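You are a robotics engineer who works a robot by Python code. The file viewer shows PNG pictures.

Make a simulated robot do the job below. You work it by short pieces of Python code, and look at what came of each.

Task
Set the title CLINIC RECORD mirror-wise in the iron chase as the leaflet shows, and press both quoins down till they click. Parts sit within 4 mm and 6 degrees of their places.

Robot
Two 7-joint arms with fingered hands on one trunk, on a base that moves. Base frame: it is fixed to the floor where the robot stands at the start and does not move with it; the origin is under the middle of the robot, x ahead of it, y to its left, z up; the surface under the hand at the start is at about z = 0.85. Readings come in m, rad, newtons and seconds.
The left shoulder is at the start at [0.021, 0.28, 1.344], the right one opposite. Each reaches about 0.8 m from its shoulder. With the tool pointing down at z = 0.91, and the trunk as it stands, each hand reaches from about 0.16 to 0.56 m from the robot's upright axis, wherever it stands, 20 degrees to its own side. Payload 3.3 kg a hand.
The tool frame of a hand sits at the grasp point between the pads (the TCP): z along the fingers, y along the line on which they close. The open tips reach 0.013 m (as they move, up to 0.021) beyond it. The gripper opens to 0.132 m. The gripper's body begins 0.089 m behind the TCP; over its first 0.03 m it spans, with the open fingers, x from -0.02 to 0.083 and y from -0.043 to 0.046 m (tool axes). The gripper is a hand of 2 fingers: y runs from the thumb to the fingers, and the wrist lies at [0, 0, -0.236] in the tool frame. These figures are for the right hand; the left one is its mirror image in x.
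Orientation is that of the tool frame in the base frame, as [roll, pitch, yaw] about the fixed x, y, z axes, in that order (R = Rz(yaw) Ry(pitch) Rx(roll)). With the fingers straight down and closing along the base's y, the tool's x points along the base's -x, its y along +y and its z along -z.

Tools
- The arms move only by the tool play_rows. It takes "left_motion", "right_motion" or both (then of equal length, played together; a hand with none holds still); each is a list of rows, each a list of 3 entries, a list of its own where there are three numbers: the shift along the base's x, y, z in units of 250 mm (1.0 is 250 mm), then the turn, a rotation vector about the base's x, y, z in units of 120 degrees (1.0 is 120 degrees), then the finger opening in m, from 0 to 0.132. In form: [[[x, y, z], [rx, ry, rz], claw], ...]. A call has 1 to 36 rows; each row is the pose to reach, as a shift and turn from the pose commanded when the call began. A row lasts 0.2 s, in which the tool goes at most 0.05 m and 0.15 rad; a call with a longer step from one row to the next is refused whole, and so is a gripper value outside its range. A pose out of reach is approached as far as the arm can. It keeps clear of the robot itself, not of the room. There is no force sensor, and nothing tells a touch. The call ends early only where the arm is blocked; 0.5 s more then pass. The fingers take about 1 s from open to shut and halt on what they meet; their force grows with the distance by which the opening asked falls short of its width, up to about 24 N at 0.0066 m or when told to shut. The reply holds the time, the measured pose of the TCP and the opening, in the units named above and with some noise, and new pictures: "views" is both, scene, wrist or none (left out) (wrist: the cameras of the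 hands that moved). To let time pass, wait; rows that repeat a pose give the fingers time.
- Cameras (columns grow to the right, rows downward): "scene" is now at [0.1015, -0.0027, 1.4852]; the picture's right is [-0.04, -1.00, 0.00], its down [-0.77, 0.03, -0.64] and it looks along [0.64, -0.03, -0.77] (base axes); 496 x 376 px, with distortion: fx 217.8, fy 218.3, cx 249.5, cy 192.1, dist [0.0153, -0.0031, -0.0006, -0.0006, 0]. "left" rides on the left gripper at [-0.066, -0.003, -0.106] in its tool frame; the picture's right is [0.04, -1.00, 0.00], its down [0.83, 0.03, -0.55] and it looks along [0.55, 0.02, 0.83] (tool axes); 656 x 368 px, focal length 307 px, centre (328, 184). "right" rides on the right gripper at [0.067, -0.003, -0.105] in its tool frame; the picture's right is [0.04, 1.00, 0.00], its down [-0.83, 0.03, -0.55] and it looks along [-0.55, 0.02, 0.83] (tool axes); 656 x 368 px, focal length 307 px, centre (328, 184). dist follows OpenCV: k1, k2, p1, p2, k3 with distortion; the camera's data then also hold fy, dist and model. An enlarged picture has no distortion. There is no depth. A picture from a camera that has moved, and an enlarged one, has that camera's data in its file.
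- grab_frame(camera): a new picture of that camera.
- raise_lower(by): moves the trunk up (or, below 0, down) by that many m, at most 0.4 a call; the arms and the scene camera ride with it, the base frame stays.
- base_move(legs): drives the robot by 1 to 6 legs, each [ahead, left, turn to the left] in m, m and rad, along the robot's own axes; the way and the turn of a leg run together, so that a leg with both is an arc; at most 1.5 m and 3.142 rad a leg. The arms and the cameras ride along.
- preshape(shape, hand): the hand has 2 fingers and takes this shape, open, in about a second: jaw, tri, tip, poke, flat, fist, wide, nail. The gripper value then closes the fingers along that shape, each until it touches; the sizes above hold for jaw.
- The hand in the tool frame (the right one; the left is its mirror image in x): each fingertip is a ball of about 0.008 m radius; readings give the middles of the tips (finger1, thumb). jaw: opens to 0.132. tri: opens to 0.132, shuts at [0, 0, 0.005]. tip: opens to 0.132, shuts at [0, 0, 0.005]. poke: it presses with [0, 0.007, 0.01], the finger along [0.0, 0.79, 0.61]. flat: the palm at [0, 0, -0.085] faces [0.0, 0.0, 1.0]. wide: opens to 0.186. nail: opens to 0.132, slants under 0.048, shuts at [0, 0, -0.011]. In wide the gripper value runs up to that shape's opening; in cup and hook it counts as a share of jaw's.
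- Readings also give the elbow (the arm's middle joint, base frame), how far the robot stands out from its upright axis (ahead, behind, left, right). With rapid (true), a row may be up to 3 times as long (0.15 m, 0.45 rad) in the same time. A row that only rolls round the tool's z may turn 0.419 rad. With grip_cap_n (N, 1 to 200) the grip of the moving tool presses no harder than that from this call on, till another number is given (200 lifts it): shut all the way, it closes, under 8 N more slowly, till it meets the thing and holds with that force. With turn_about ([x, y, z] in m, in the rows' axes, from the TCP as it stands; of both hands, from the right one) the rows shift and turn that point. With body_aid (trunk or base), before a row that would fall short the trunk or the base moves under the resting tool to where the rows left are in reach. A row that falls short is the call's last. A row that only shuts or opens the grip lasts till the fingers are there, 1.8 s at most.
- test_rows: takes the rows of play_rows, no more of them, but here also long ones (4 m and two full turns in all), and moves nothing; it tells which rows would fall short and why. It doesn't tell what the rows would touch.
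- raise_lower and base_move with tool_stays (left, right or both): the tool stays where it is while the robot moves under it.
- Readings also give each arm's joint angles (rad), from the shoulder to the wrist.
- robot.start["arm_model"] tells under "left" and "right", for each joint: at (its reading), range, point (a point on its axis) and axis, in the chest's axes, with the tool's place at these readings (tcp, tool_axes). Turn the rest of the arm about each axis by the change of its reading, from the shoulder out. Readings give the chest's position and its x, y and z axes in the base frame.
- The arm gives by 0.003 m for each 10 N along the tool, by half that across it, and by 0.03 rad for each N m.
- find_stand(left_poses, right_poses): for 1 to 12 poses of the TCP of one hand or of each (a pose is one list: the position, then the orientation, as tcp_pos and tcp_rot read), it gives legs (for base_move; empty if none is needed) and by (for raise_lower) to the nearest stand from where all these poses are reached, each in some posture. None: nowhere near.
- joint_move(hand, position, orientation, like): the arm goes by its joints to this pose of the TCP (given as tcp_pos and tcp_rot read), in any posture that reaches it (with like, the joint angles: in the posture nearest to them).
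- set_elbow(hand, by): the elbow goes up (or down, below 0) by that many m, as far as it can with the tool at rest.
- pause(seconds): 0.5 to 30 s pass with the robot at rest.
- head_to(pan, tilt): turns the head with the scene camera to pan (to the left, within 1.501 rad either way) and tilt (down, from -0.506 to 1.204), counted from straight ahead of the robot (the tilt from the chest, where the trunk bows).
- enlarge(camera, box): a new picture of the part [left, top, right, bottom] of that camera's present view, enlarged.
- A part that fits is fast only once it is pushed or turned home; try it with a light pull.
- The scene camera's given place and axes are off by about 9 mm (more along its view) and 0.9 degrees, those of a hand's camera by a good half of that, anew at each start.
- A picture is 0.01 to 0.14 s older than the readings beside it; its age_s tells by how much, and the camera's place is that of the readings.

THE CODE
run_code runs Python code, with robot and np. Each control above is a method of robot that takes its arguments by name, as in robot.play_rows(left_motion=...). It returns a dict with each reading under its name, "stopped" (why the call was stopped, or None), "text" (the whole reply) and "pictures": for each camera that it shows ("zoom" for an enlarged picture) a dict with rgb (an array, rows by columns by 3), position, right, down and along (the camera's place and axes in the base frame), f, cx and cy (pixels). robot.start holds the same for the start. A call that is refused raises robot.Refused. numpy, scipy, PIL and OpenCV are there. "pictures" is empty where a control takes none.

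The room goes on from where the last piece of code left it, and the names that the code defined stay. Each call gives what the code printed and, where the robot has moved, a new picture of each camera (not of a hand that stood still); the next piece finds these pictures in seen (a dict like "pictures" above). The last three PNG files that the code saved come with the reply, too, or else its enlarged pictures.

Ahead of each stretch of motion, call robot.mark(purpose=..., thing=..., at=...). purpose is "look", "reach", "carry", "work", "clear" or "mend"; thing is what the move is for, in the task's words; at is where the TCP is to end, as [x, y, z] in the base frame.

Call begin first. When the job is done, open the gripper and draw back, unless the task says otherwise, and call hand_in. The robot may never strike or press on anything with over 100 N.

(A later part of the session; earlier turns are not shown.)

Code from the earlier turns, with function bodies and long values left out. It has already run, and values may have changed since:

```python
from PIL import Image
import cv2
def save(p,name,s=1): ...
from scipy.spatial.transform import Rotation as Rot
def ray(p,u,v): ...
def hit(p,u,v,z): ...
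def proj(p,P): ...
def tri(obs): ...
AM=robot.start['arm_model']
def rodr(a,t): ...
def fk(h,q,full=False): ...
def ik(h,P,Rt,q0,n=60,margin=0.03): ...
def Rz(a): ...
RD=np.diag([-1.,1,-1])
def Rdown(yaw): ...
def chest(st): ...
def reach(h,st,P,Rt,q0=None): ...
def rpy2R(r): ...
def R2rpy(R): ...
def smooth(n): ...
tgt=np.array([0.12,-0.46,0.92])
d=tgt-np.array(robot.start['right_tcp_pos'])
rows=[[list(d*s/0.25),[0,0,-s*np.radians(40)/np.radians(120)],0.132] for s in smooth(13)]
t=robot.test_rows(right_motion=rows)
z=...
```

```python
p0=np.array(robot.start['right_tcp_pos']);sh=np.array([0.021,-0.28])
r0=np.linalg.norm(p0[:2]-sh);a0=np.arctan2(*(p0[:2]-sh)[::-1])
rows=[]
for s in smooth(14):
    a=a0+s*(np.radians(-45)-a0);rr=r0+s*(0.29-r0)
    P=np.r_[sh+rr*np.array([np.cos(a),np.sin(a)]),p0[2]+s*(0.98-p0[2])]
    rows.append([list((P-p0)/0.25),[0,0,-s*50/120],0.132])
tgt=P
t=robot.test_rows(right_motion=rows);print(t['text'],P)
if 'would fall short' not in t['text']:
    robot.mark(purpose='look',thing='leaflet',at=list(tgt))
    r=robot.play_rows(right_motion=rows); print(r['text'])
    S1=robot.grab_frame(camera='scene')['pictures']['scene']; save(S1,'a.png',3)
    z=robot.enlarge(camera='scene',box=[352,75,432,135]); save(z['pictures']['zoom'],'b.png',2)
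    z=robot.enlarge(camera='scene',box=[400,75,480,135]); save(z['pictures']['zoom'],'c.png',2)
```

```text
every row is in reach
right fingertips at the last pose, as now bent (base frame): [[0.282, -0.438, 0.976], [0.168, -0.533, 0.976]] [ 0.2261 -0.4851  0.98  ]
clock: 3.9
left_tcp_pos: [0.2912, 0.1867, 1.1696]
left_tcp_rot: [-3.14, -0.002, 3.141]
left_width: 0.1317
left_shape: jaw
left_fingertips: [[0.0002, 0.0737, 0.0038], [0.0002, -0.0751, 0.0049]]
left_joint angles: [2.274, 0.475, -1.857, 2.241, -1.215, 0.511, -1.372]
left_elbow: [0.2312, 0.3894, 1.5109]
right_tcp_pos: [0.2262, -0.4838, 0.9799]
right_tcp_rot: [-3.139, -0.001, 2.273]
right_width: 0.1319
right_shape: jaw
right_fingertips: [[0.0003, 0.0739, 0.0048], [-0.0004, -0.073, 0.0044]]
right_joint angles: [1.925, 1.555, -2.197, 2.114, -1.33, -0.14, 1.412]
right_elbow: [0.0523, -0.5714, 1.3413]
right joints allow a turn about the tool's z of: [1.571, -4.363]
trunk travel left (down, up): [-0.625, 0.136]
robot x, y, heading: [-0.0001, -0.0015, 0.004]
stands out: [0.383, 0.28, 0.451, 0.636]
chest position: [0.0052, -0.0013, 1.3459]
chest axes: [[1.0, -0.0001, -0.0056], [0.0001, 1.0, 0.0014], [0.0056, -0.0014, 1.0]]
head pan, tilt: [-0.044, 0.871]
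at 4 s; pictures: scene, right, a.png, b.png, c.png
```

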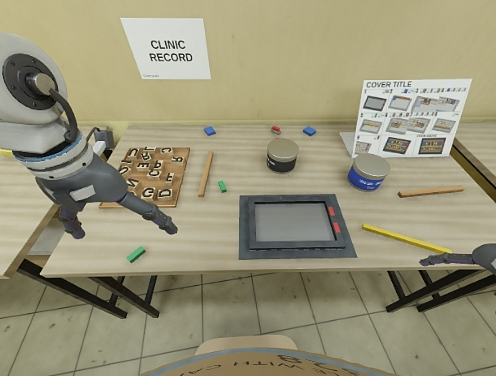

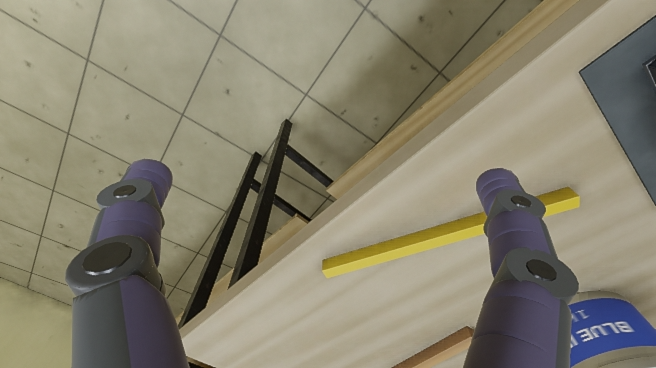

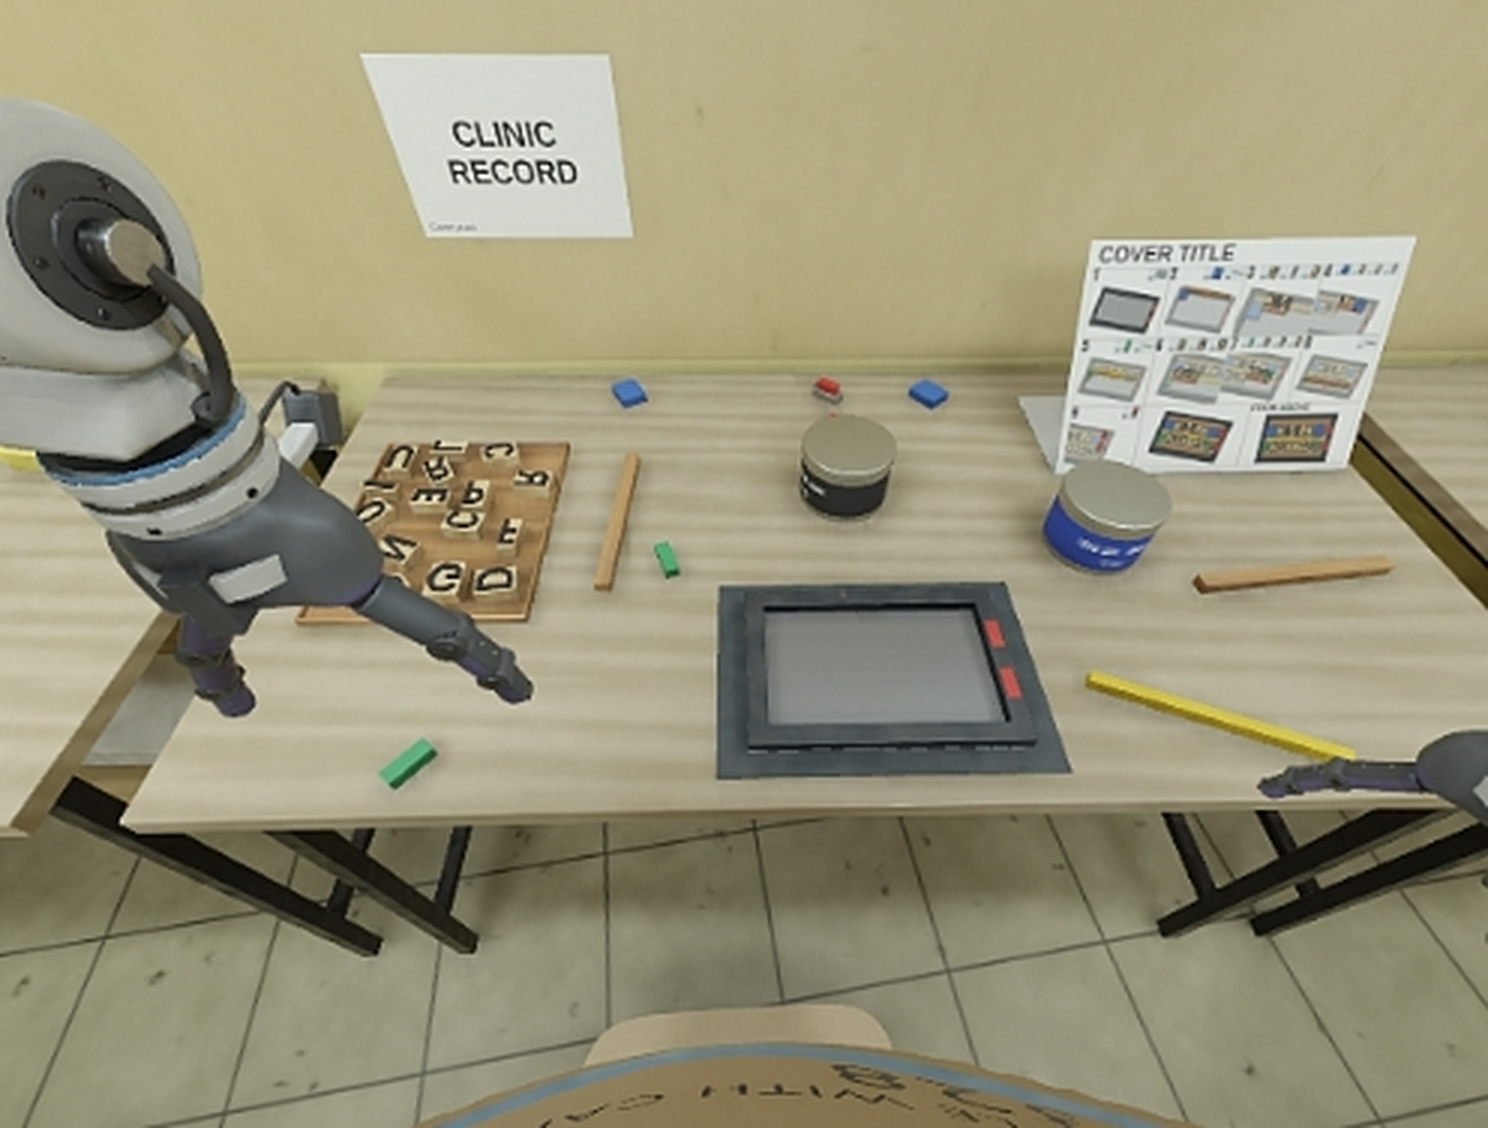

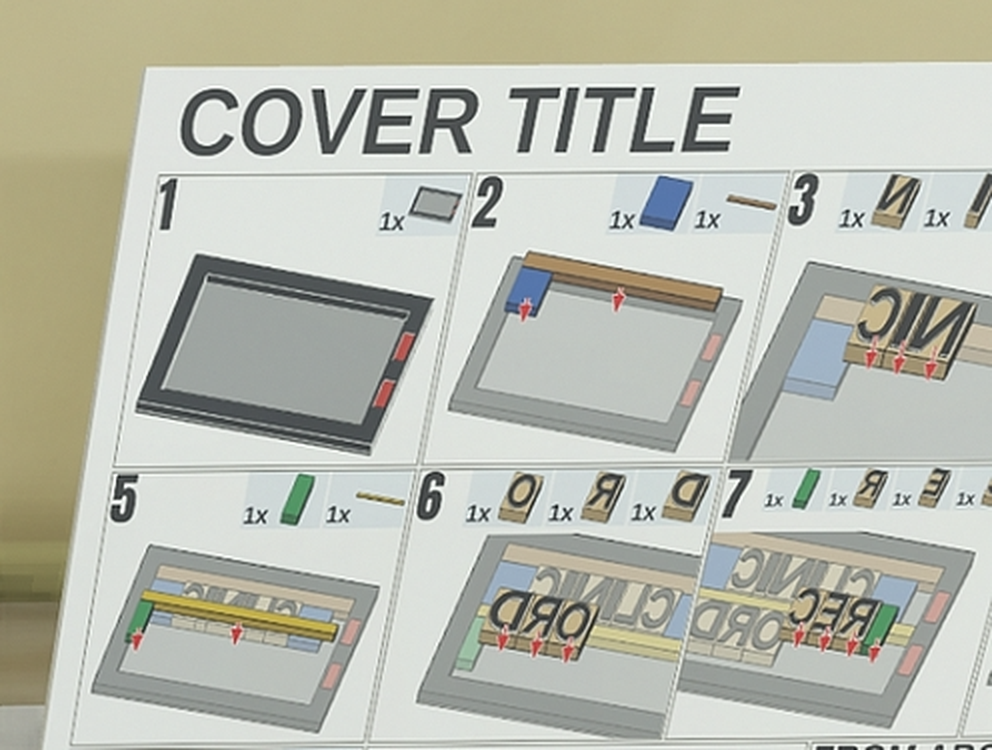

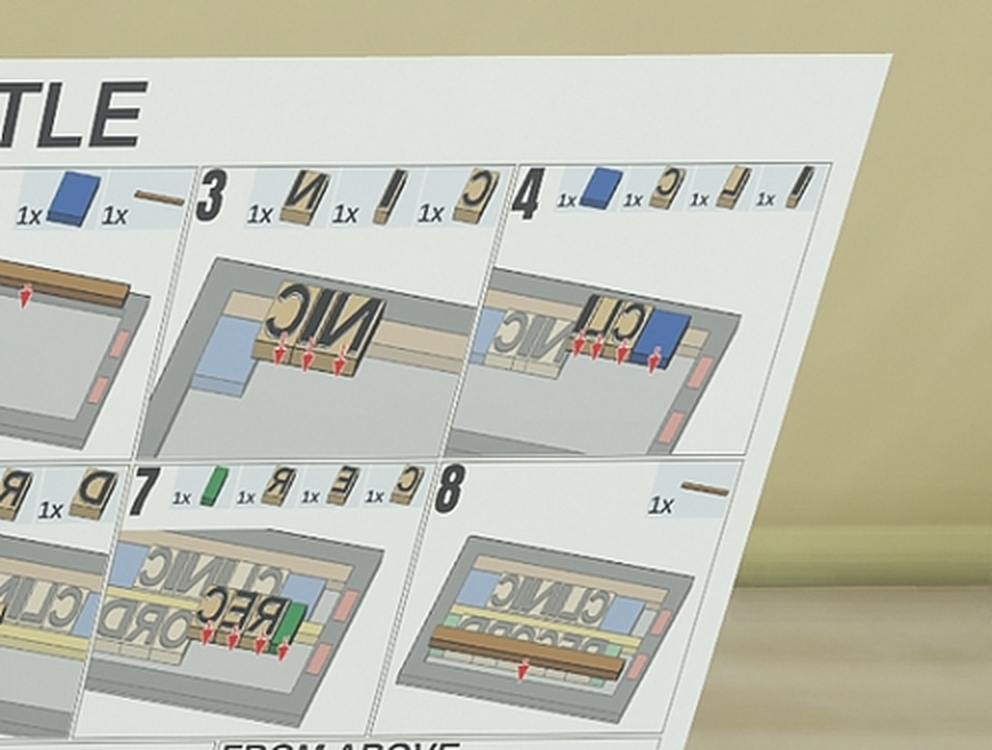

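```python
def zoom(cam,box,name=None,s=2):
    p=robot.enlarge(camera=cam,box=[float(b) for b in box])['pictures']['zoom']
    if name: save(p,name,s)
    return p
Zq=zoom('scene',[255,115,325,168],'a.png')
Zc=zoom('scene',[232,180,362,268],'b.png')
Zl=zoom('scene',[395,125,455,165],'c.png')
print({k:v for k,v in Zq.items() if k!='rgb'})
```

```text
{'position': array([ 0.0999, -0.0059,  1.4869]), 'right': array([-0.0445, -0.999 , -0.0013]), 'down': array([-0.766 ,  0.035 , -0.6418]), 'along': array([ 0.6413, -0.0276, -0.7668]), 'f': 1544.2, 'cx': -38.9, 'cy': 544.4, 'age_s': 0.021}
at 4 s; pictures: a.png, b.png, c.png
```

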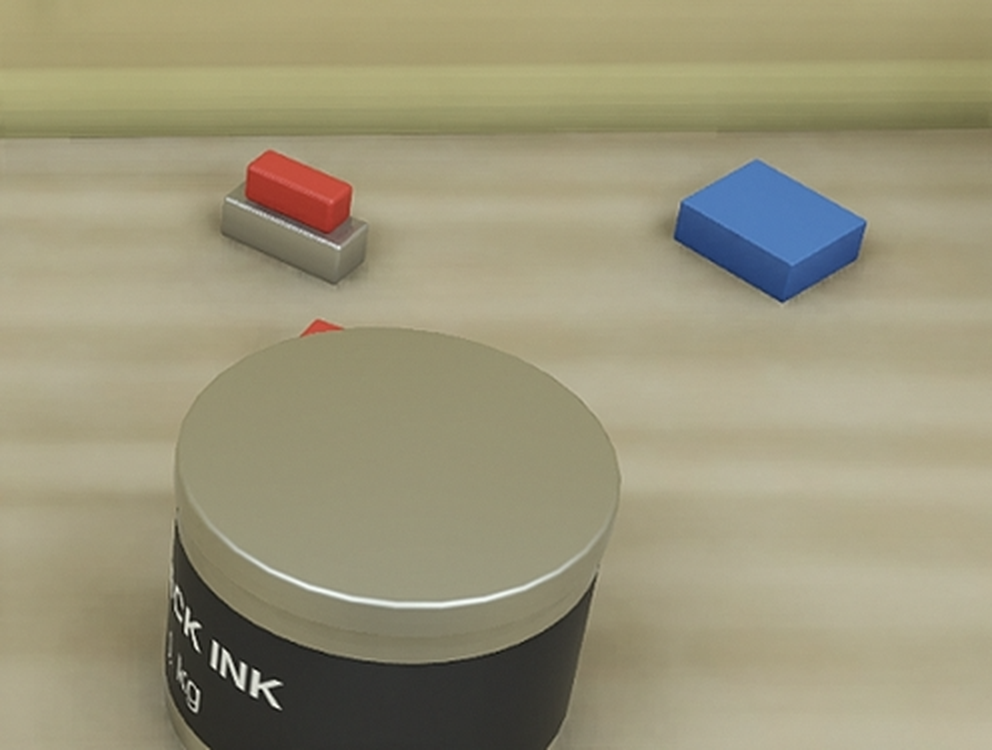

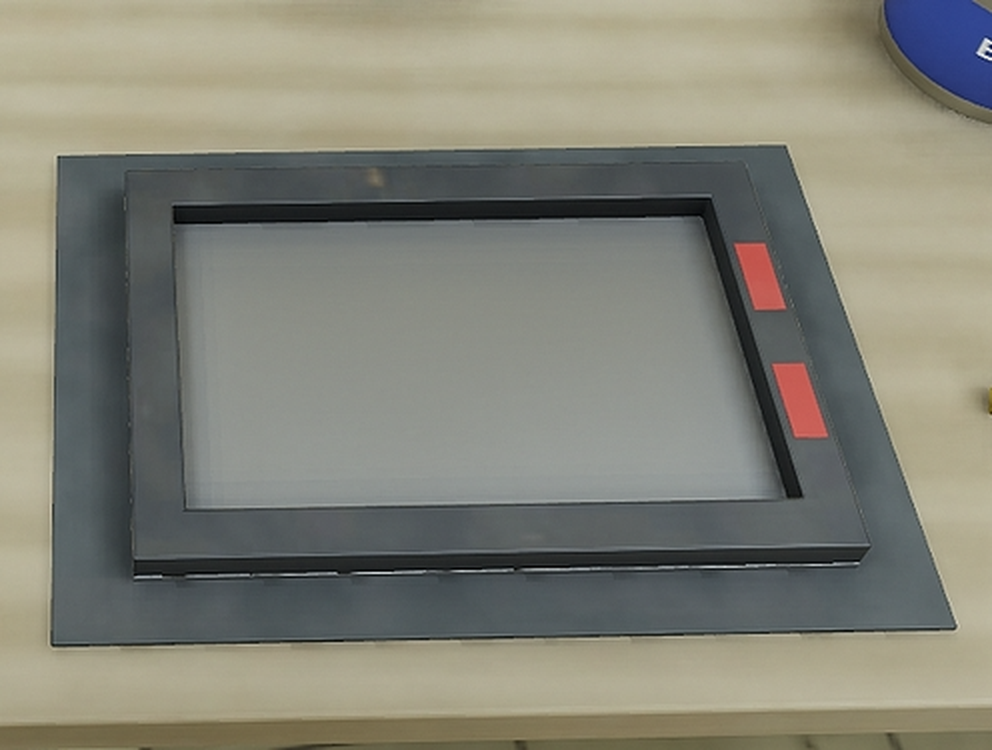

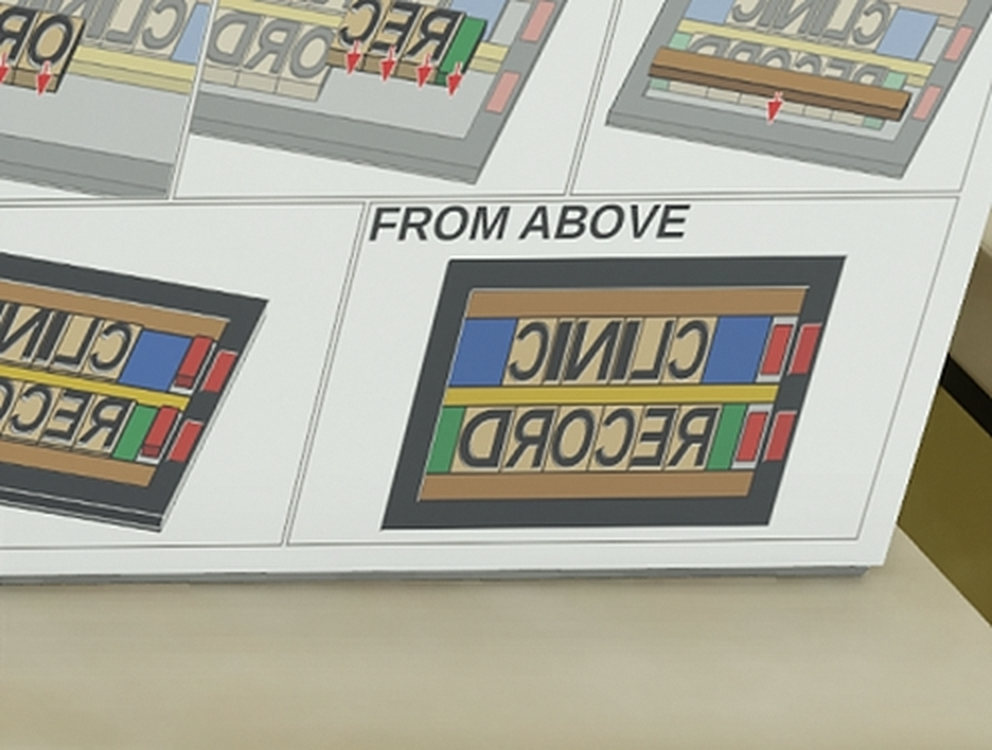

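```python
def H(p,U,V,z,s=2): return hit(p,U/s,V/s,z)
def height(p,top,bot,zb,s=2):
    B=H(p,*bot,zb,s); o,d=ray(p,top[0]/s,top[1]/s)
    t=(B[:2]-o[:2])@d[:2]/(d[:2]@d[:2]); return (o+t*d)[2]-zb
print('depth',height(Zc,(711,198),(703,215),0.853),height(Zc,(173,206),(175,224),0.853),'outer',height(Zc,(870,545),(860,563),0.851),height(Zc,(133,559),(134,576),0.851))
I=np.array([H(Zc,*c,0.867) for c in [(173,206),(711,198),(803,497),(185,510)]]);O=np.array([H(Zc,*c,0.867) for c in [(127,171),(745,162),(870,545),(133,559)]])
print(I,np.linalg.norm(I-np.roll(I,1,0),axis=1));print(O,np.linalg.norm(O-np.roll(O,1,0),axis=1))
print('blue h',height(Zq,(792,266),(783,302),0.85),'quoin',height(Zq,(341,248),(337,284),0.85))
B=np.array([H(Zq,*c,0.865) for c in [(682,202),(756,159),(867,222),(792,266)]]);print(B,np.linalg.norm(B-np.roll(B,1,0),axis=1))
B=np.array([H(Zq,*c,0.867) for c in [(222,200),(341,248),(369,224)]]);print(B,np.linalg.norm(B-np.roll(B,1,0),axis=1))
print(H(Zq,500,133,0.85),H(Zq,320,322,0.882),H(Zq,398,450,0.925))
src=np.float32([(450,260),(846,256),(768,524),(381,529)])/2-0.5
W,Hh=np.linalg.norm(O[1]-O[0]),np.linalg.norm(O[3]-O[0])
dst=np.float32([(0,0),(W,0),(W,Hh),(0,Hh)])*4000+40
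M=cv2.getPerspectiveTransform(src,dst)
im=cv2.warpPerspective(Zl['rgb'].astype(np.uint8),M,(int(W*4000+80),int(Hh*4000+80)),flags=cv2.INTER_CUBIC)
Image.fromarray(im).save('a.png');print(W,Hh)
```

```text
depth 0.013407720847051219 0.01399062693503239 outer 0.014849381833549224 0.01554231833261932
[[ 0.5723 -0.0445  0.867 ]
 [ 0.5655 -0.2971  0.867 ]
 [ 0.4109 -0.2935  0.867 ]
 [ 0.4165 -0.0401  0.867 ]] [0.1559 0.2526 0.1547 0.2534]
[[ 0.5942 -0.0239  0.867 ]
 [ 0.5862 -0.3191  0.867 ]
 [ 0.3887 -0.3139  0.867 ]
 [ 0.396  -0.018   0.867 ]] [0.1983 0.2953 0.1976 0.2961]
blue h 0.014523859418316243 quoin 0.014539023665328998
[[ 1.0072 -0.3083  0.865 ]
 [ 1.0317 -0.3395  0.865 ]
 [ 0.9926 -0.3693  0.865 ]
 [ 0.9687 -0.3379  0.865 ]] [0.0486 0.0396 0.0492 0.0394]
[[ 1.0128 -0.1493  0.867 ]
 [ 0.9831 -0.1866  0.867 ]
 [ 0.9964 -0.1979  0.867 ]] [0.0514 0.0477 0.0175]
[ 1.0748 -0.2584  0.85  ] [ 0.922  -0.1701  0.882 ] [ 0.8023 -0.1731  0.925 ]
0.29528718392547376 0.198278794721291
at 4 s; pictures: a.png
```

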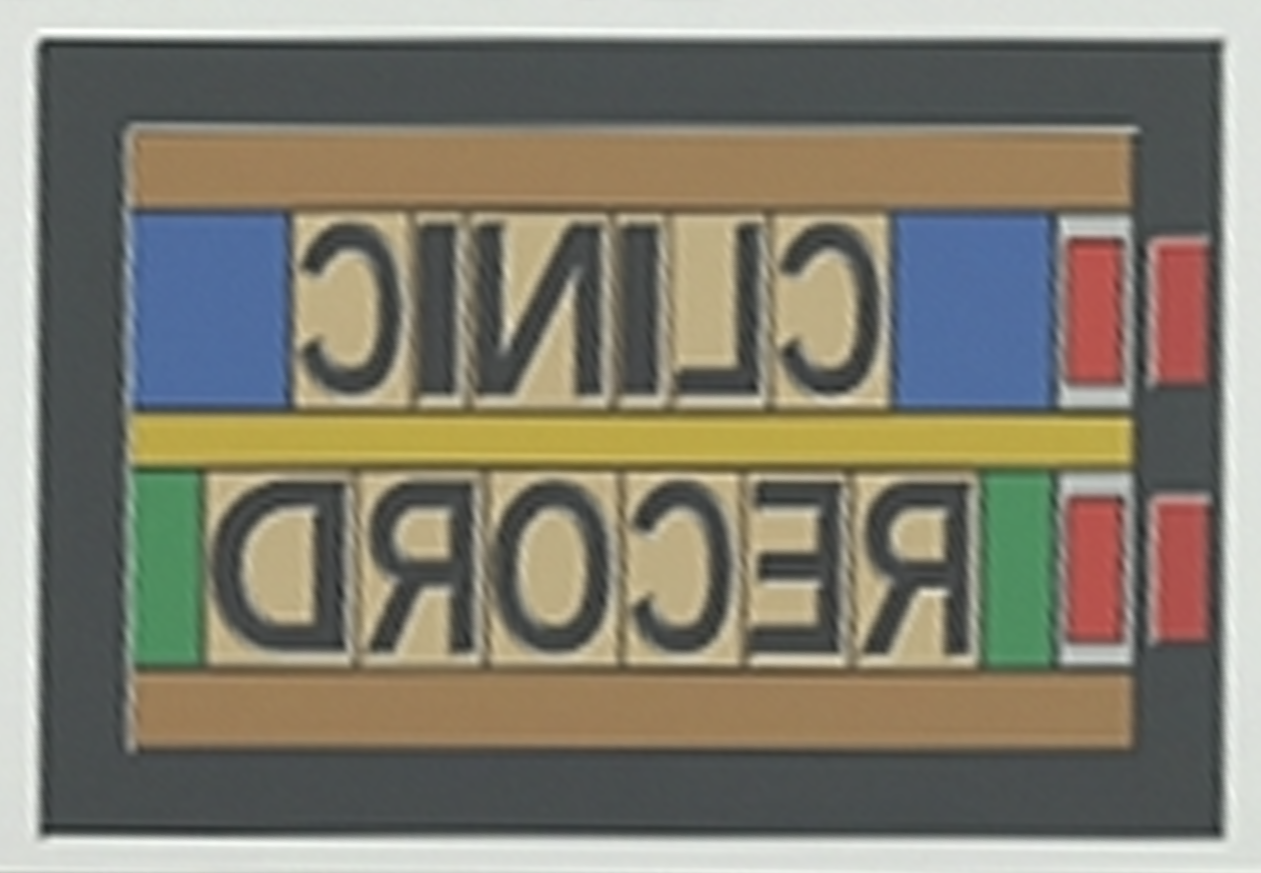

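```python
R1=robot.grab_frame(camera='right')['pictures']['right']; save(R1,'a.png',2)
Zu=zoom('right',[200,0,620,236],'b.png')
Zy=zoom('right',[310,150,600,313],'c.png')
print(R1['position'])
for z_ in [0,0.1,0.2,0.4]: print(hit(R1,330,185,z_),hit(R1,440,75,z_),hit(R1,545,0,z_))
print(hit(R1,289,120,0),hit(R1,258,153,0))
```

```text
[ 0.1824 -0.4356  1.0857]
[ 0.6785 -0.9675  0.    ] [ 0.65   -0.3781  0.    ] [ 0.7034 -0.0301  0.    ]
[ 0.6328 -0.9185  0.1   ] [ 0.6069 -0.3834  0.1   ] [ 0.6554 -0.0674  0.1   ]
[ 0.5871 -0.8695  0.2   ] [ 0.5638 -0.3887  0.2   ] [ 0.6074 -0.1048  0.2   ]
[ 0.4957 -0.7715  0.4   ] [ 0.4777 -0.3993  0.4   ] [ 0.5114 -0.1795  0.4   ]
[ 0.3683 -0.8557  0.    ] [ 0.3633 -1.0477  0.    ]
at 4 s; pictures: a.png, b.png, c.png
```

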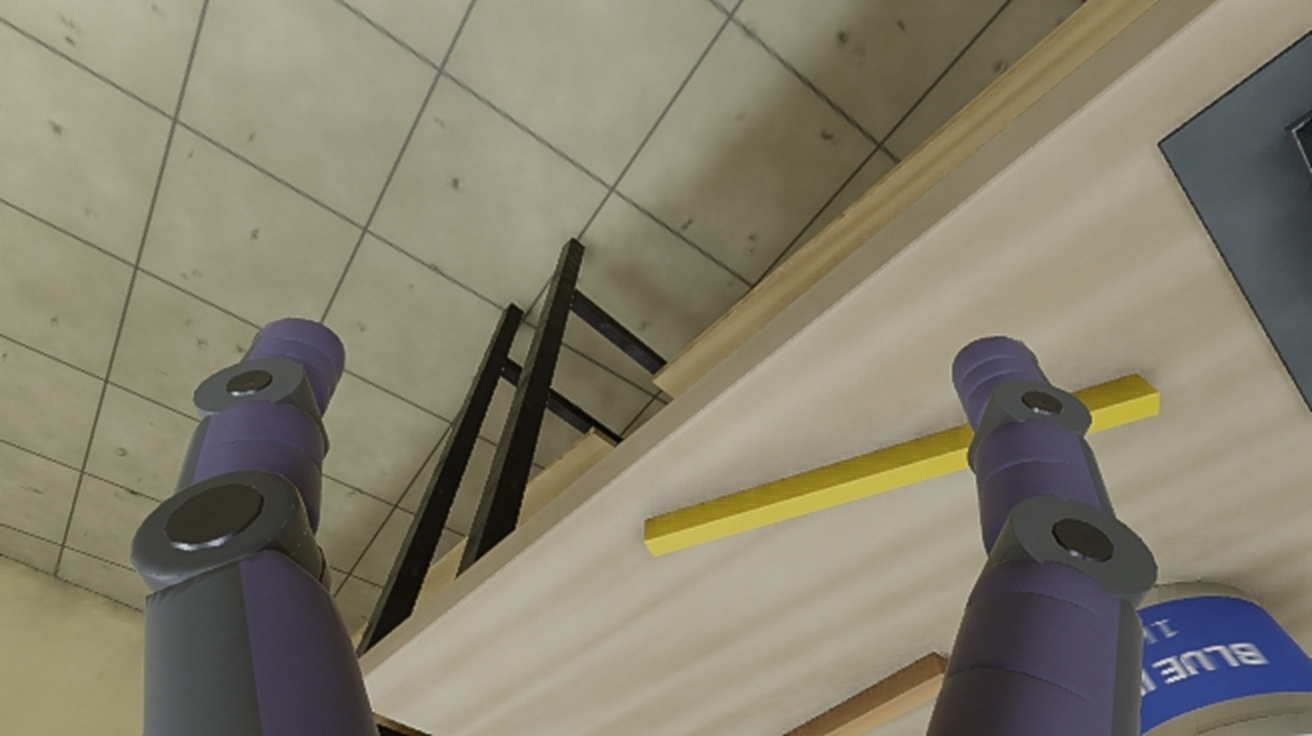

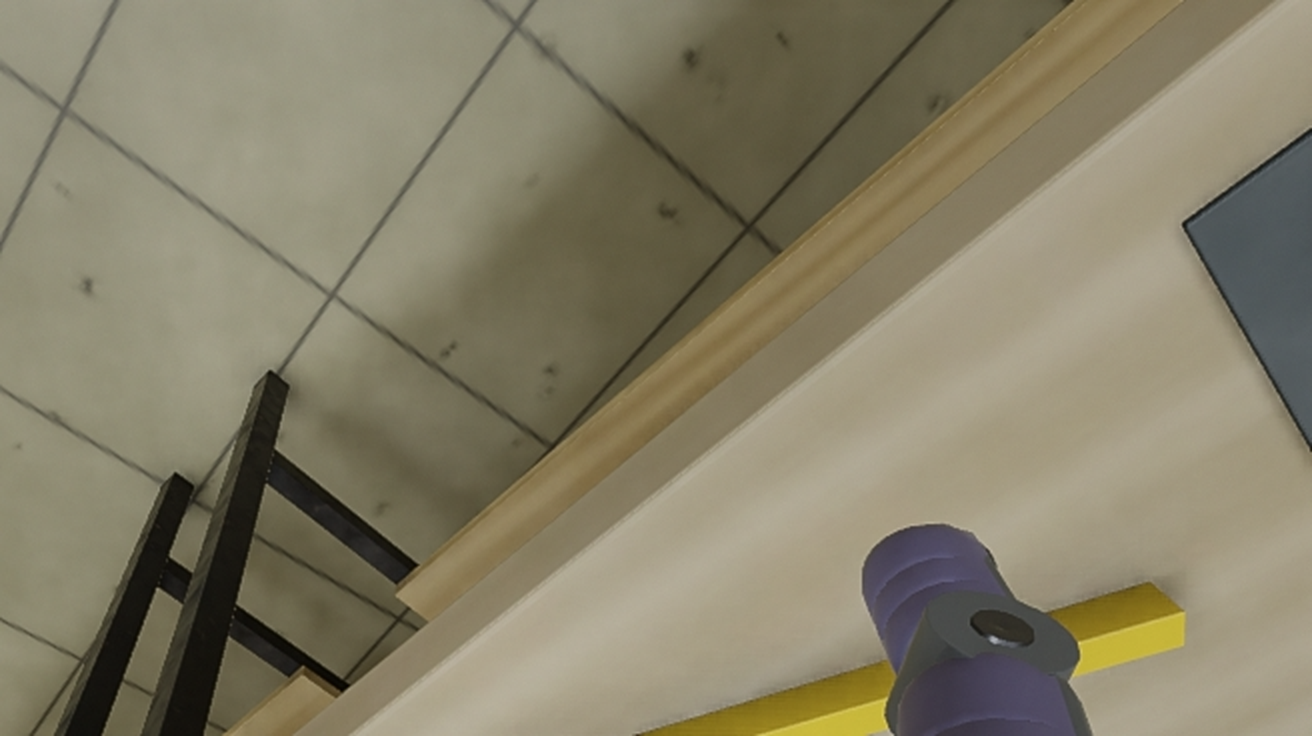

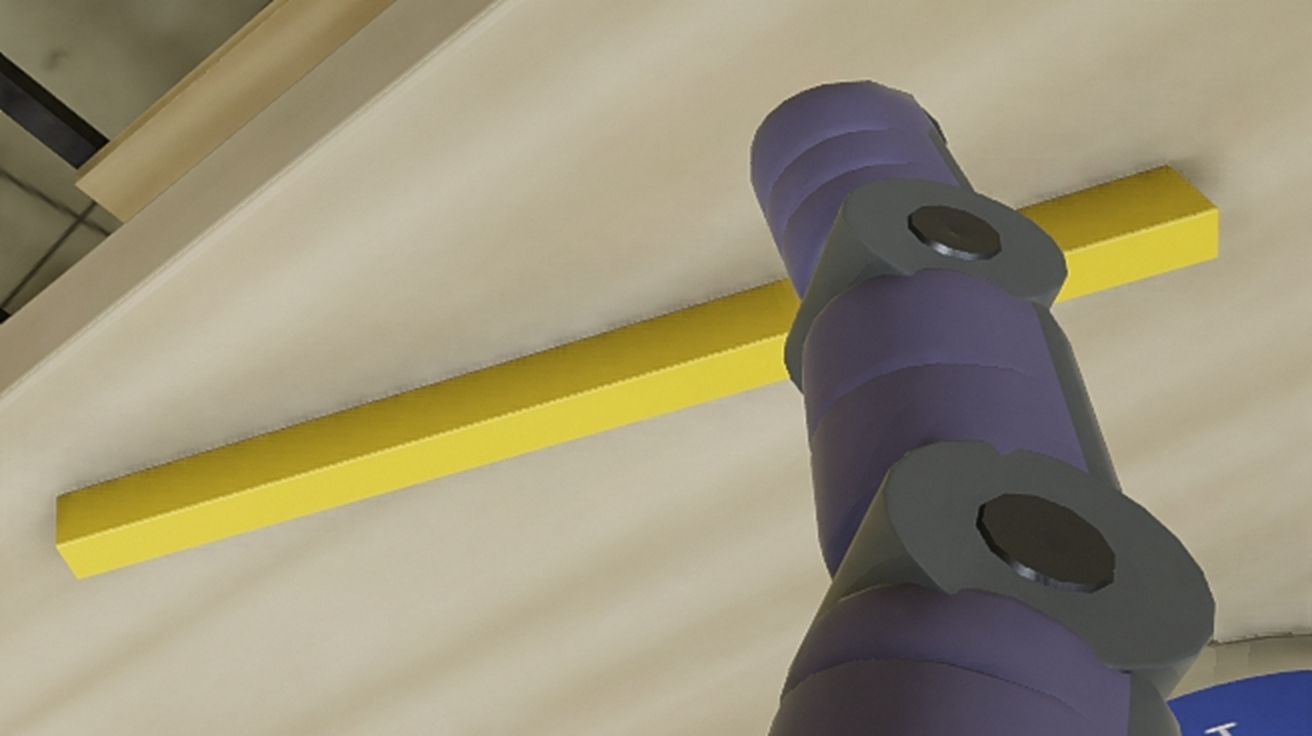

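```python
def ortho(p,c,z,w,h,ppm=4000,yaw=0.0):
    # top view: up = +x (turned by yaw), left = +y
    U,V=np.meshgrid(np.arange(int(w*ppm))+0.5,np.arange(int(h*ppm))+0.5)
    ex=np.array([np.cos(yaw),np.sin(yaw),0]);ey=np.array([-np.sin(yaw),np.cos(yaw),0])
    P=np.array([c[0],c[1],z])+(h/2-V.ravel()/ppm)[:,None]*ex+(w/2-U.ravel()/ppm)[:,None]*ey
    uv=proj(p,P).astype(np.float32)-0.5
    bad=((P-p['position'])@p['along'])<0.01; uv[bad]=-99
    return cv2.remap(p['rgb'].astype(np.uint8),uv[:,0].reshape(U.shape),uv[:,1].reshape(U.shape),cv2.INTER_CUBIC)
Zt=zoom('scene',[98,135,198,211],'b.png')
Image.fromarray(ortho(Zt,(0.745,0.375),0.874,0.34,0.38,3000)).save('a.png')
Zb=zoom('scene',[185,143,255,203],'c.png')
```

```text
at 4 s; pictures: b.png, a.png, c.png
```

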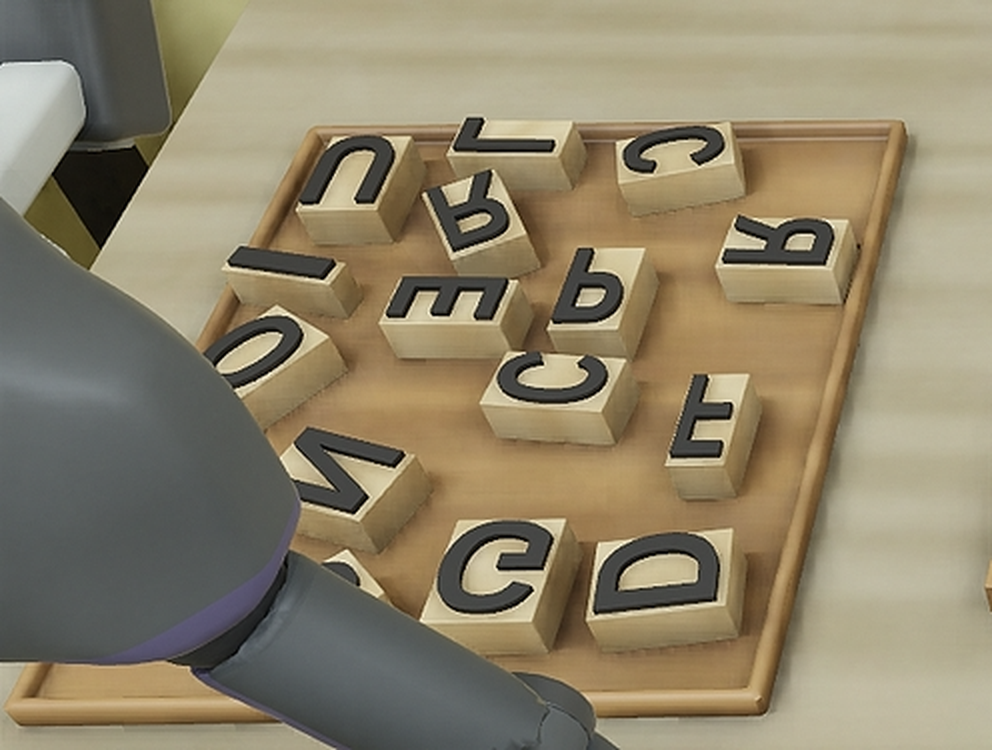

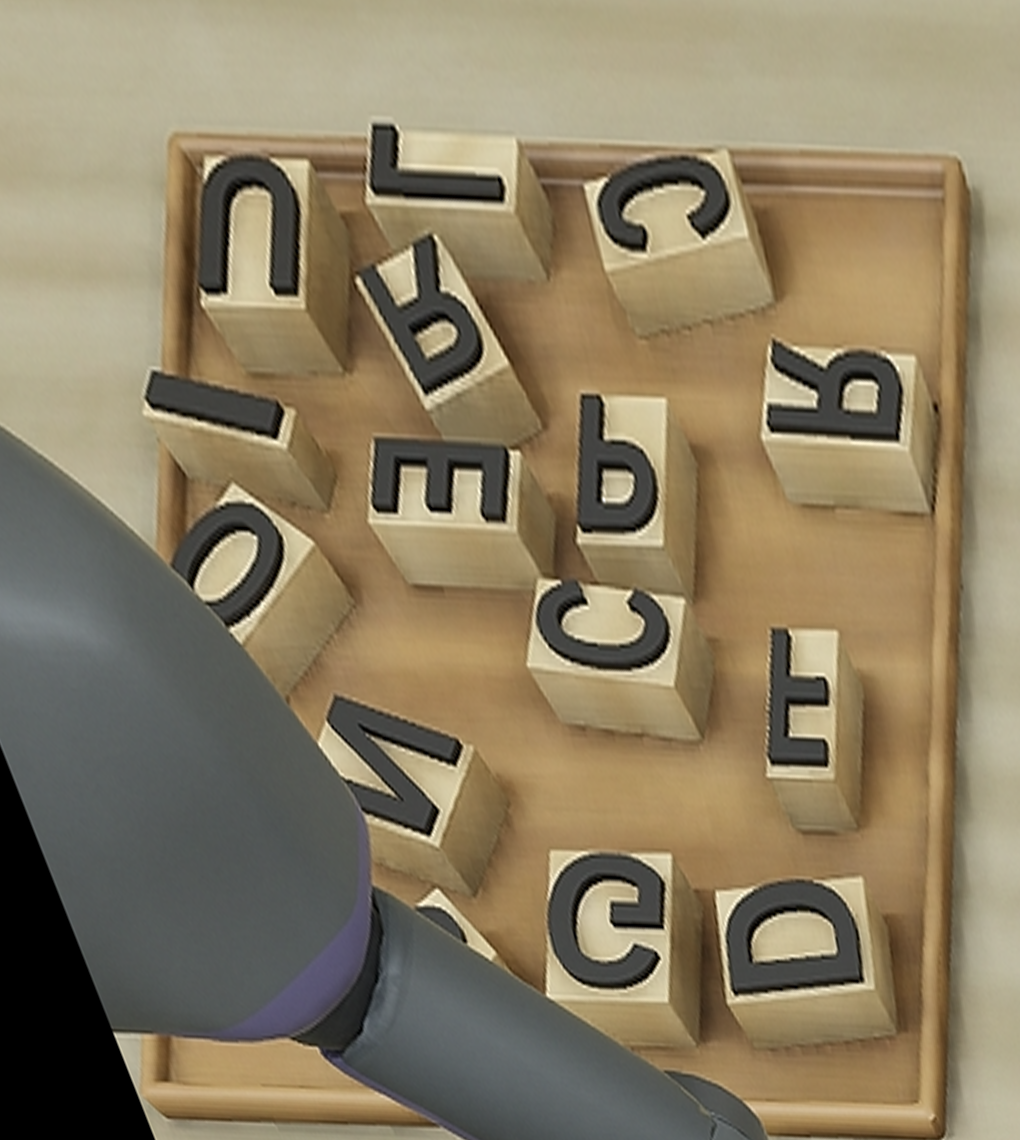

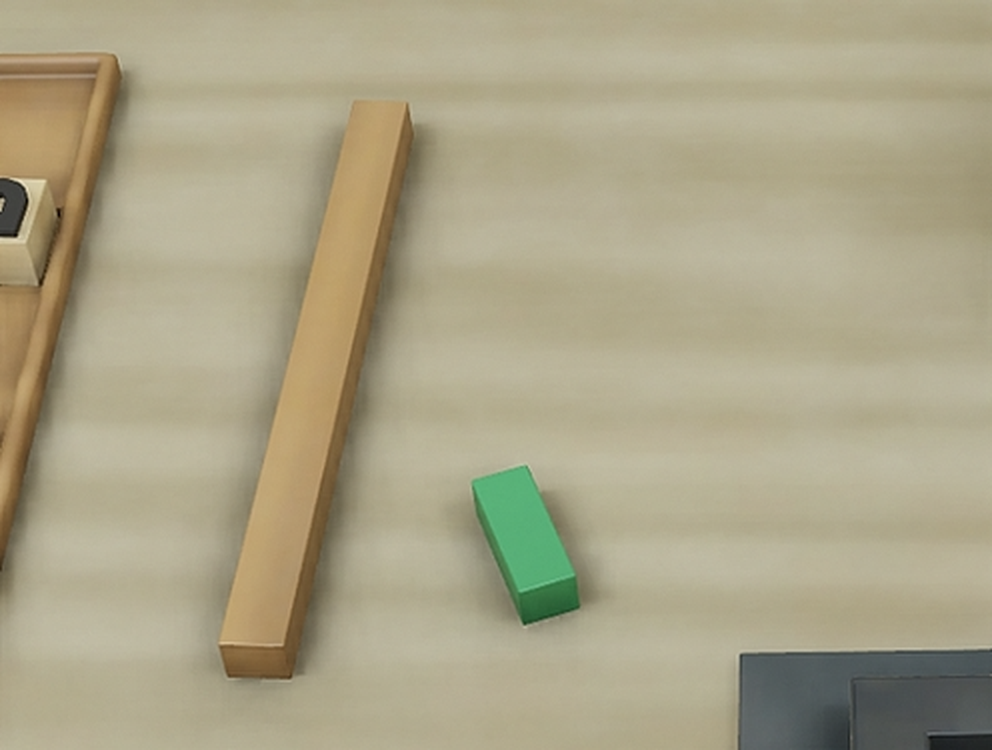

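```python
pts={'L':(0.88,0.396),'Cf':(0.865,0.325),'Rr':(0.805,0.265),'Rt':(0.83,0.405),'I':(0.80,0.472),'E':(0.775,0.397),'O':(0.745,0.468),'N':(0.68,0.415),'D':(0.622,0.28),'Cn':(0.615,0.41),'I2':(0.66,0.48),'bar':(0.745,0.145),'g1':(0.665,0.073),'g2':(0.40,0.33),
'ch1':(0.525,-0.06),'ch2':(0.52,-0.255),'ch3':(0.46,-0.05),'ch4':(0.455,-0.265),'blue1':(1.01,0.15)}
rng=np.random.default_rng(0)
rgL=np.array(AM['left']['range'])
seeds=[np.array(AM['left']['at']),np.array([1.6,0.8,-1.6,1.2,-1.4,0,0]),np.array([1.6,1.5,-1.5,0.8,-1.3,0,0]),np.array([1.5,0.1,-1.5,0.8,-1.3,0,0])]
AM['leftfree']=dict(AM['left']);AM['leftfree']['range']=[list(r) for r in rgL[:6]]+[[-9,9]]
def best(st,P,R=RD):
    b=(None,9)
    for s in seeds:
        q,e=reach('leftfree',st,P,R,s)
        if e<b[1]:b=(q,e)
        if e<5e-4:break
    return b
import time;t0=time.time()
for hd in [-65,-75,-90]:
  for y in [0.05,0.12,0.19]:
    for dz in [-0.12,-0.18]:
        st=(0.2,y,np.radians(hd),dz)
        bad={k:round(best(st,[*v,0.865])[1],3) for k,v in pts.items()}
        print(hd,y,dz,{k:float(v) for k,v in bad.items() if v>0})
print(time.time()-t0)
```

```text
-65 0.05 -0.12 {'g2': 0.032, 'ch3': 0.002, 'blue1': 0.013}
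-65 0.05 -0.18 {'D': 0.016, 'g1': 0.009, 'g2': 0.098, 'ch1': 0.007, 'ch3': 0.02, 'blue1': 0.027}
-65 0.12 -0.12 {'D': 0.021, 'g2': 0.057, 'blue1': 0.022}
-65 0.12 -0.18 {'D': 0.044, 'g2': 0.12, 'blue1': 0.029}
-65 0.19 -0.12 {'D': 0.028, 'Cn': 0.005, 'g2': 0.086, 'ch2': 0.025, 'ch4': 0.027, 'blue1': 0.033}
-65 0.19 -0.18 {'D': 0.051, 'Cn': 0.024, 'g2': 0.148, 'ch2': 0.017, 'ch4': 0.022, 'blue1': 0.037}
-75 0.05 -0.12 {'Cn': 0.033, 'I2': 0.03, 'g1': 0.008, 'g2': 0.043, 'ch1': 0.022, 'ch3': 0.031}
-75 0.05 -0.18 {'Cn': 0.03, 'I2': 0.029, 'g1': 0.026, 'g2': 0.129, 'ch1': 0.042, 'ch3': 0.052}
-75 0.12 -0.12 {'D': 0.013, 'Cn': 0.009, 'I2': 0.009, 'g2': 0.048}
-75 0.12 -0.18 {'D': 0.033, 'Cn': 0.006, 'I2': 0.007, 'g1': 0.011, 'g2': 0.082, 'ch3': 0.003, 'blue1': 0.015}
-75 0.19 -0.12 {'D': 0.033, 'g2': 0.069, 'blue1': 0.01}
-75 0.19 -0.18 {'D': 0.054, 'Cn': 0.007, 'g2': 0.15, 'blue1': 0.019}
-90 0.05 -0.12 {'L': 0.017, 'I': 0.02, 'E': 0.026, 'O': 0.005, 'N': 0.057, 'D': 0.059, 'Cn': 0.035, 'I2': 0.053, 'g1': 0.008, 'g2': 0.058, 'ch1': 0.065, 'ch3': 0.074, 'blue1': 0.01}
-90 0.05 -0.18 {'L': 0.009, 'I': 0.014, 'E': 0.021, 'O': 0.001, 'N': 0.058, 'D': 0.055, 'Cn': 0.121, 'I2': 0.053, 'g1': 0.027, 'g2': 0.09, 'ch1': 0.091, 'ch3': 0.101}
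-90 0.12 -0.12 {'I': 0.01, 'E': 0.013, 'O': 0.026, 'N': 0.065, 'D': 0.026, 'Cn': 0.092, 'I2': 0.057, 'g1': 0.01, 'g2': 0.055, 'ch1': 0.025, 'ch3': 0.034}
-90 0.12 -0.18 {'I': 0.015, 'E': 0.012, 'O': 0.035, 'N': 0.062, 'D': 0.022, 'Cn': 0.087, 'I2': 0.1, 'g1': 0.029, 'g2': 0.093, 'ch1': 0.045, 'ch3': 0.055}
-90 0.19 -0.12 {'I': 0.002, 'O': 0.028, 'N': 0.032, 'D': 0.014, 'Cn': 0.058, 'I2': 0.072, 'g2': 0.051}
-90 0.19 -0.18 {'I': 0.002, 'O': 0.026, 'N': 0.029, 'D': 0.034, 'Cn': 0.054, 'I2': 0.068, 'g1': 0.014, 'g2': 0.16, 'ch3': 0.006}
24.745417833328247
at 4 s; pictures: none, as the robot has not moved
```

```python
t0=time.time()
seeds.append(np.array([1.8,1.9,-2.0,1.9,-1.3,0,0]))
for hd in [-50,-60,-70]:
  for (x,y) in [(0.19,0.03),(0.19,0.09),(0.19,0.15)]:
    for dz in [-0.02,-0.07]:
        st=(x,y,np.radians(hd),dz)
        bad={k:round(max(best(st,[*v,0.865])[1],best(st,[*v,0.92])[1]),3) for k,v in pts.items()}
        print(hd,x,y,dz,{k:float(v) for k,v in bad.items() if v>0})
print(time.time()-t0)
```

```text
-50 0.19 0.03 -0.02 {'g2': 0.019, 'blue1': 0.062}
-50 0.19 0.03 -0.07 {'g2': 0.046, 'blue1': 0.056}
-50 0.19 0.09 -0.02 {'g2': 0.048, 'ch2': 0.024, 'ch4': 0.036, 'blue1': 0.071}
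-50 0.19 0.09 -0.07 {'D': 0.002, 'g2': 0.081, 'ch2': 0.015, 'ch4': 0.029, 'blue1': 0.061}
-50 0.19 0.15 -0.02 {'g2': 0.065, 'ch2': 0.063, 'ch4': 0.078, 'blue1': 0.08}
-50 0.19 0.15 -0.07 {'D': 0.001, 'g2': 0.107, 'ch2': 0.054, 'ch4': 0.071, 'blue1': 0.071}
-60 0.19 0.03 -0.02 {'I': 0.005, 'g2': 0.001, 'blue1': 0.037}
-60 0.19 0.03 -0.07 {'g2': 0.027, 'ch3': 0.001, 'blue1': 0.031}
-60 0.19 0.09 -0.02 {'g2': 0.025, 'blue1': 0.041}
-60 0.19 0.09 -0.07 {'D': 0.009, 'g2': 0.056, 'blue1': 0.036}
-60 0.19 0.15 -0.02 {'g2': 0.048, 'ch2': 0.031, 'ch4': 0.035, 'blue1': 0.052}
-60 0.19 0.15 -0.07 {'D': 0.017, 'g2': 0.086, 'ch2': 0.018, 'ch4': 0.026, 'blue1': 0.045}
-70 0.19 0.03 -0.02 {'L': 0.023, 'I': 0.012, 'Cn': 0.012, 'I2': 0.007, 'g2': 0.011, 'ch3': 0.006, 'blue1': 0.028}
-70 0.19 0.03 -0.07 {'L': 0.008, 'Cn': 0.013, 'I2': 0.001, 'g1': 0.001, 'g2': 0.058, 'ch1': 0.018, 'ch3': 0.032, 'blue1': 0.01}
-70 0.19 0.09 -0.02 {'I2': 0.001, 'g2': 0.014, 'blue1': 0.027}
-70 0.19 0.09 -0.07 {'D': 0.005, 'g2': 0.042, 'blue1': 0.013}
-70 0.19 0.15 -0.02 {'g2': 0.027, 'ch4': 0.002, 'blue1': 0.027}
-70 0.19 0.15 -0.07 {'D': 0.023, 'g2': 0.066, 'blue1': 0.02}
30.220370531082153
at 4 s; pictures: none, as the robot has not moved
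```

```python
print('edge',H(Zc,0,722,0.85),H(Zc,992,707,0.85))
Zb2=zoom('scene',[392,170,472,215],'a.png')
t0=time.time()
pp={k:pts[k] for k in ['L','Cf','I','D','Cn','I2','g1','ch1','ch2','ch3','ch4']};pp['barN']=(0.425,-0.165)
for hd in [-56,-63]:
  for (x,y) in [(0.18,0.04),(0.18,0.075)]:
    for dz in [0,-0.04]:
        st=(x,y,np.radians(hd),dz);c,Rc=chest(st);shl=(c+Rc@np.array([0.015,0.279,0]))[:2]
        bad={}
        for k,v in pp.items():
            u=np.array(v)-shl;r=np.linalg.norm(u);u/=r
            e=best(st,[*(v+0.02*u),0.865])[1] if r>0.38 else best(st,[*(v-0.02*u),0.92])[1]
            if e>5e-4:bad[k]=round(float(e),3)
        print(hd,x,y,dz,bad)
```

```text
edge [0.3392 0.0358 0.85  ] [ 0.3278 -0.3473  0.85  ]
-56 0.18 0.04 0 {'L': 0.011}
-56 0.18 0.04 -0.04 {'I': 0.001}
-56 0.18 0.075 0 {'L': 0.001, 'ch2': 0.012, 'ch4': 0.02}
-56 0.18 0.075 -0.04 {'ch2': 0.002, 'ch4': 0.012}
-63 0.18 0.04 0 {'L': 0.012, 'I': 0.025}
-63 0.18 0.04 -0.04 {'I': 0.014, 'ch3': 0.003}
-63 0.18 0.075 0 {'L': 0.001}
-63 0.18 0.075 -0.04 {'I': 0.001}
at 4 s; pictures: a.png
```

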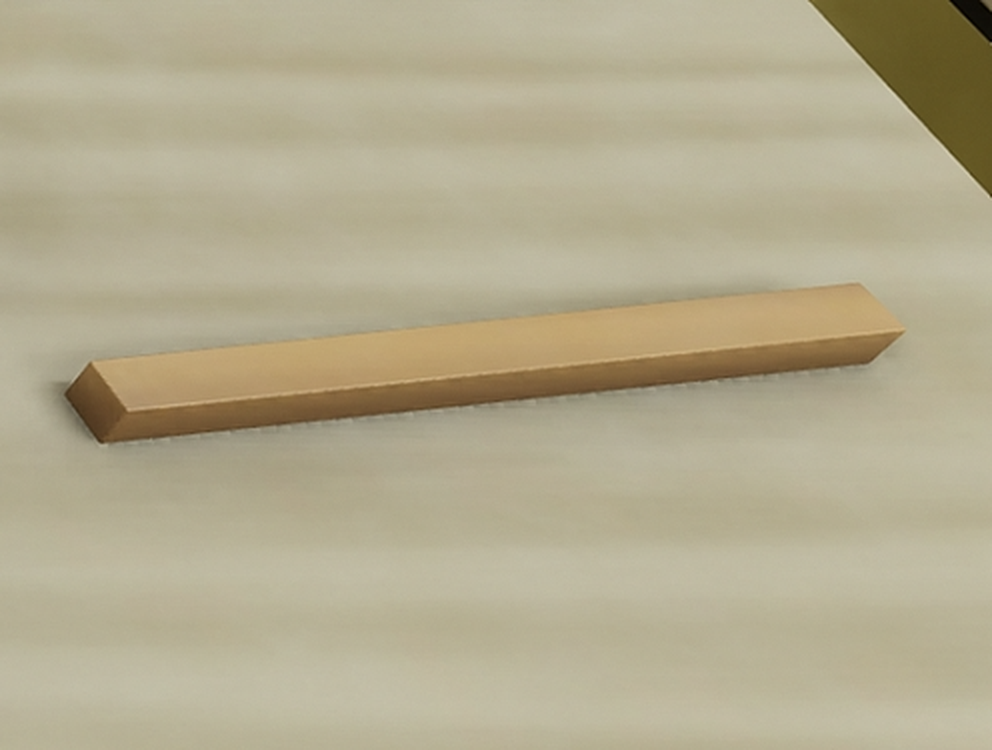

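```python
B2=np.array([H(Zb2,*c,0.865) for c in [(93,361),(860,283),(906,331),(127,411)]]);print(B2,np.linalg.norm(B2-np.roll(B2,1,0),axis=1),height(Zb2,(127,411),(103,443),0.85))
B1=np.array([H(Zb,*c,0.865) for c in [(353,100),(408,102),(285,644),(219,645)]]);print(B1,np.linalg.norm(B1-np.roll(B1,1,0),axis=1),height(Zb,(219,645),(224,677),0.85))
t0=time.time()
for i in range(4):
    g=robot.grab_frame(camera='left');p=g['pictures']['left'];print(p['position'],p['right'],p['along'])
print(g.keys(),time.time()-t0)
Zf1=zoom('left',[90,150,250,300],'a.png',2);Zf2=zoom('left',[440,140,600,290],'b.png',2)
print({k:v for k,v in Zf1.items() if k!='rgb'},Zf1['rgb'].shape)
```

```text
[[ 0.5979 -0.5843  0.865 ]
 [ 0.6175 -0.83    0.865 ]
 [ 0.5983 -0.831   0.865 ]
 [ 0.5788 -0.5849  0.865 ]] [0.019  0.2466 0.0192 0.2469] 0.014392918505917729
[[0.8643 0.1416 0.865 ]
 [0.8623 0.1222 0.865 ]
 [0.6163 0.1429 0.865 ]
 [0.6168 0.1622 0.865 ]] [0.2484 0.0195 0.2469 0.0194] 0.014570298851508512
[0.3565 0.1849 1.2732] [-0.0419 -0.9991 -0.0007] [-0.5538  0.0237 -0.8323]
[0.3565 0.1849 1.2732] [-0.0419 -0.9991 -0.0007] [-0.5538  0.0237 -0.8323]
[0.3565 0.1849 1.2732] [-0.0419 -0.9991 -0.0007] [-0.5538  0.0237 -0.8323]
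[0.3565 0.1849 1.2732] [-0.0419 -0.9991 -0.0007] [-0.5538  0.0237 -0.8323]
dict_keys(['stopped', 'text', 'taken', 'pictures']) 2.099923610687256
{'position': array([0.3565, 0.1849, 1.2732]), 'right': array([-0.0419, -0.9991, -0.0007]), 'down': array([-0.8317,  0.0345,  0.5542]), 'along': array([-0.5538,  0.0237, -0.8323]), 'f': 753.7, 'cx': 715.6, 'cy': 83.4, 'age_s': 0.034} (368, 656, 3)
at 4 s; pictures: a.png, b.png
```

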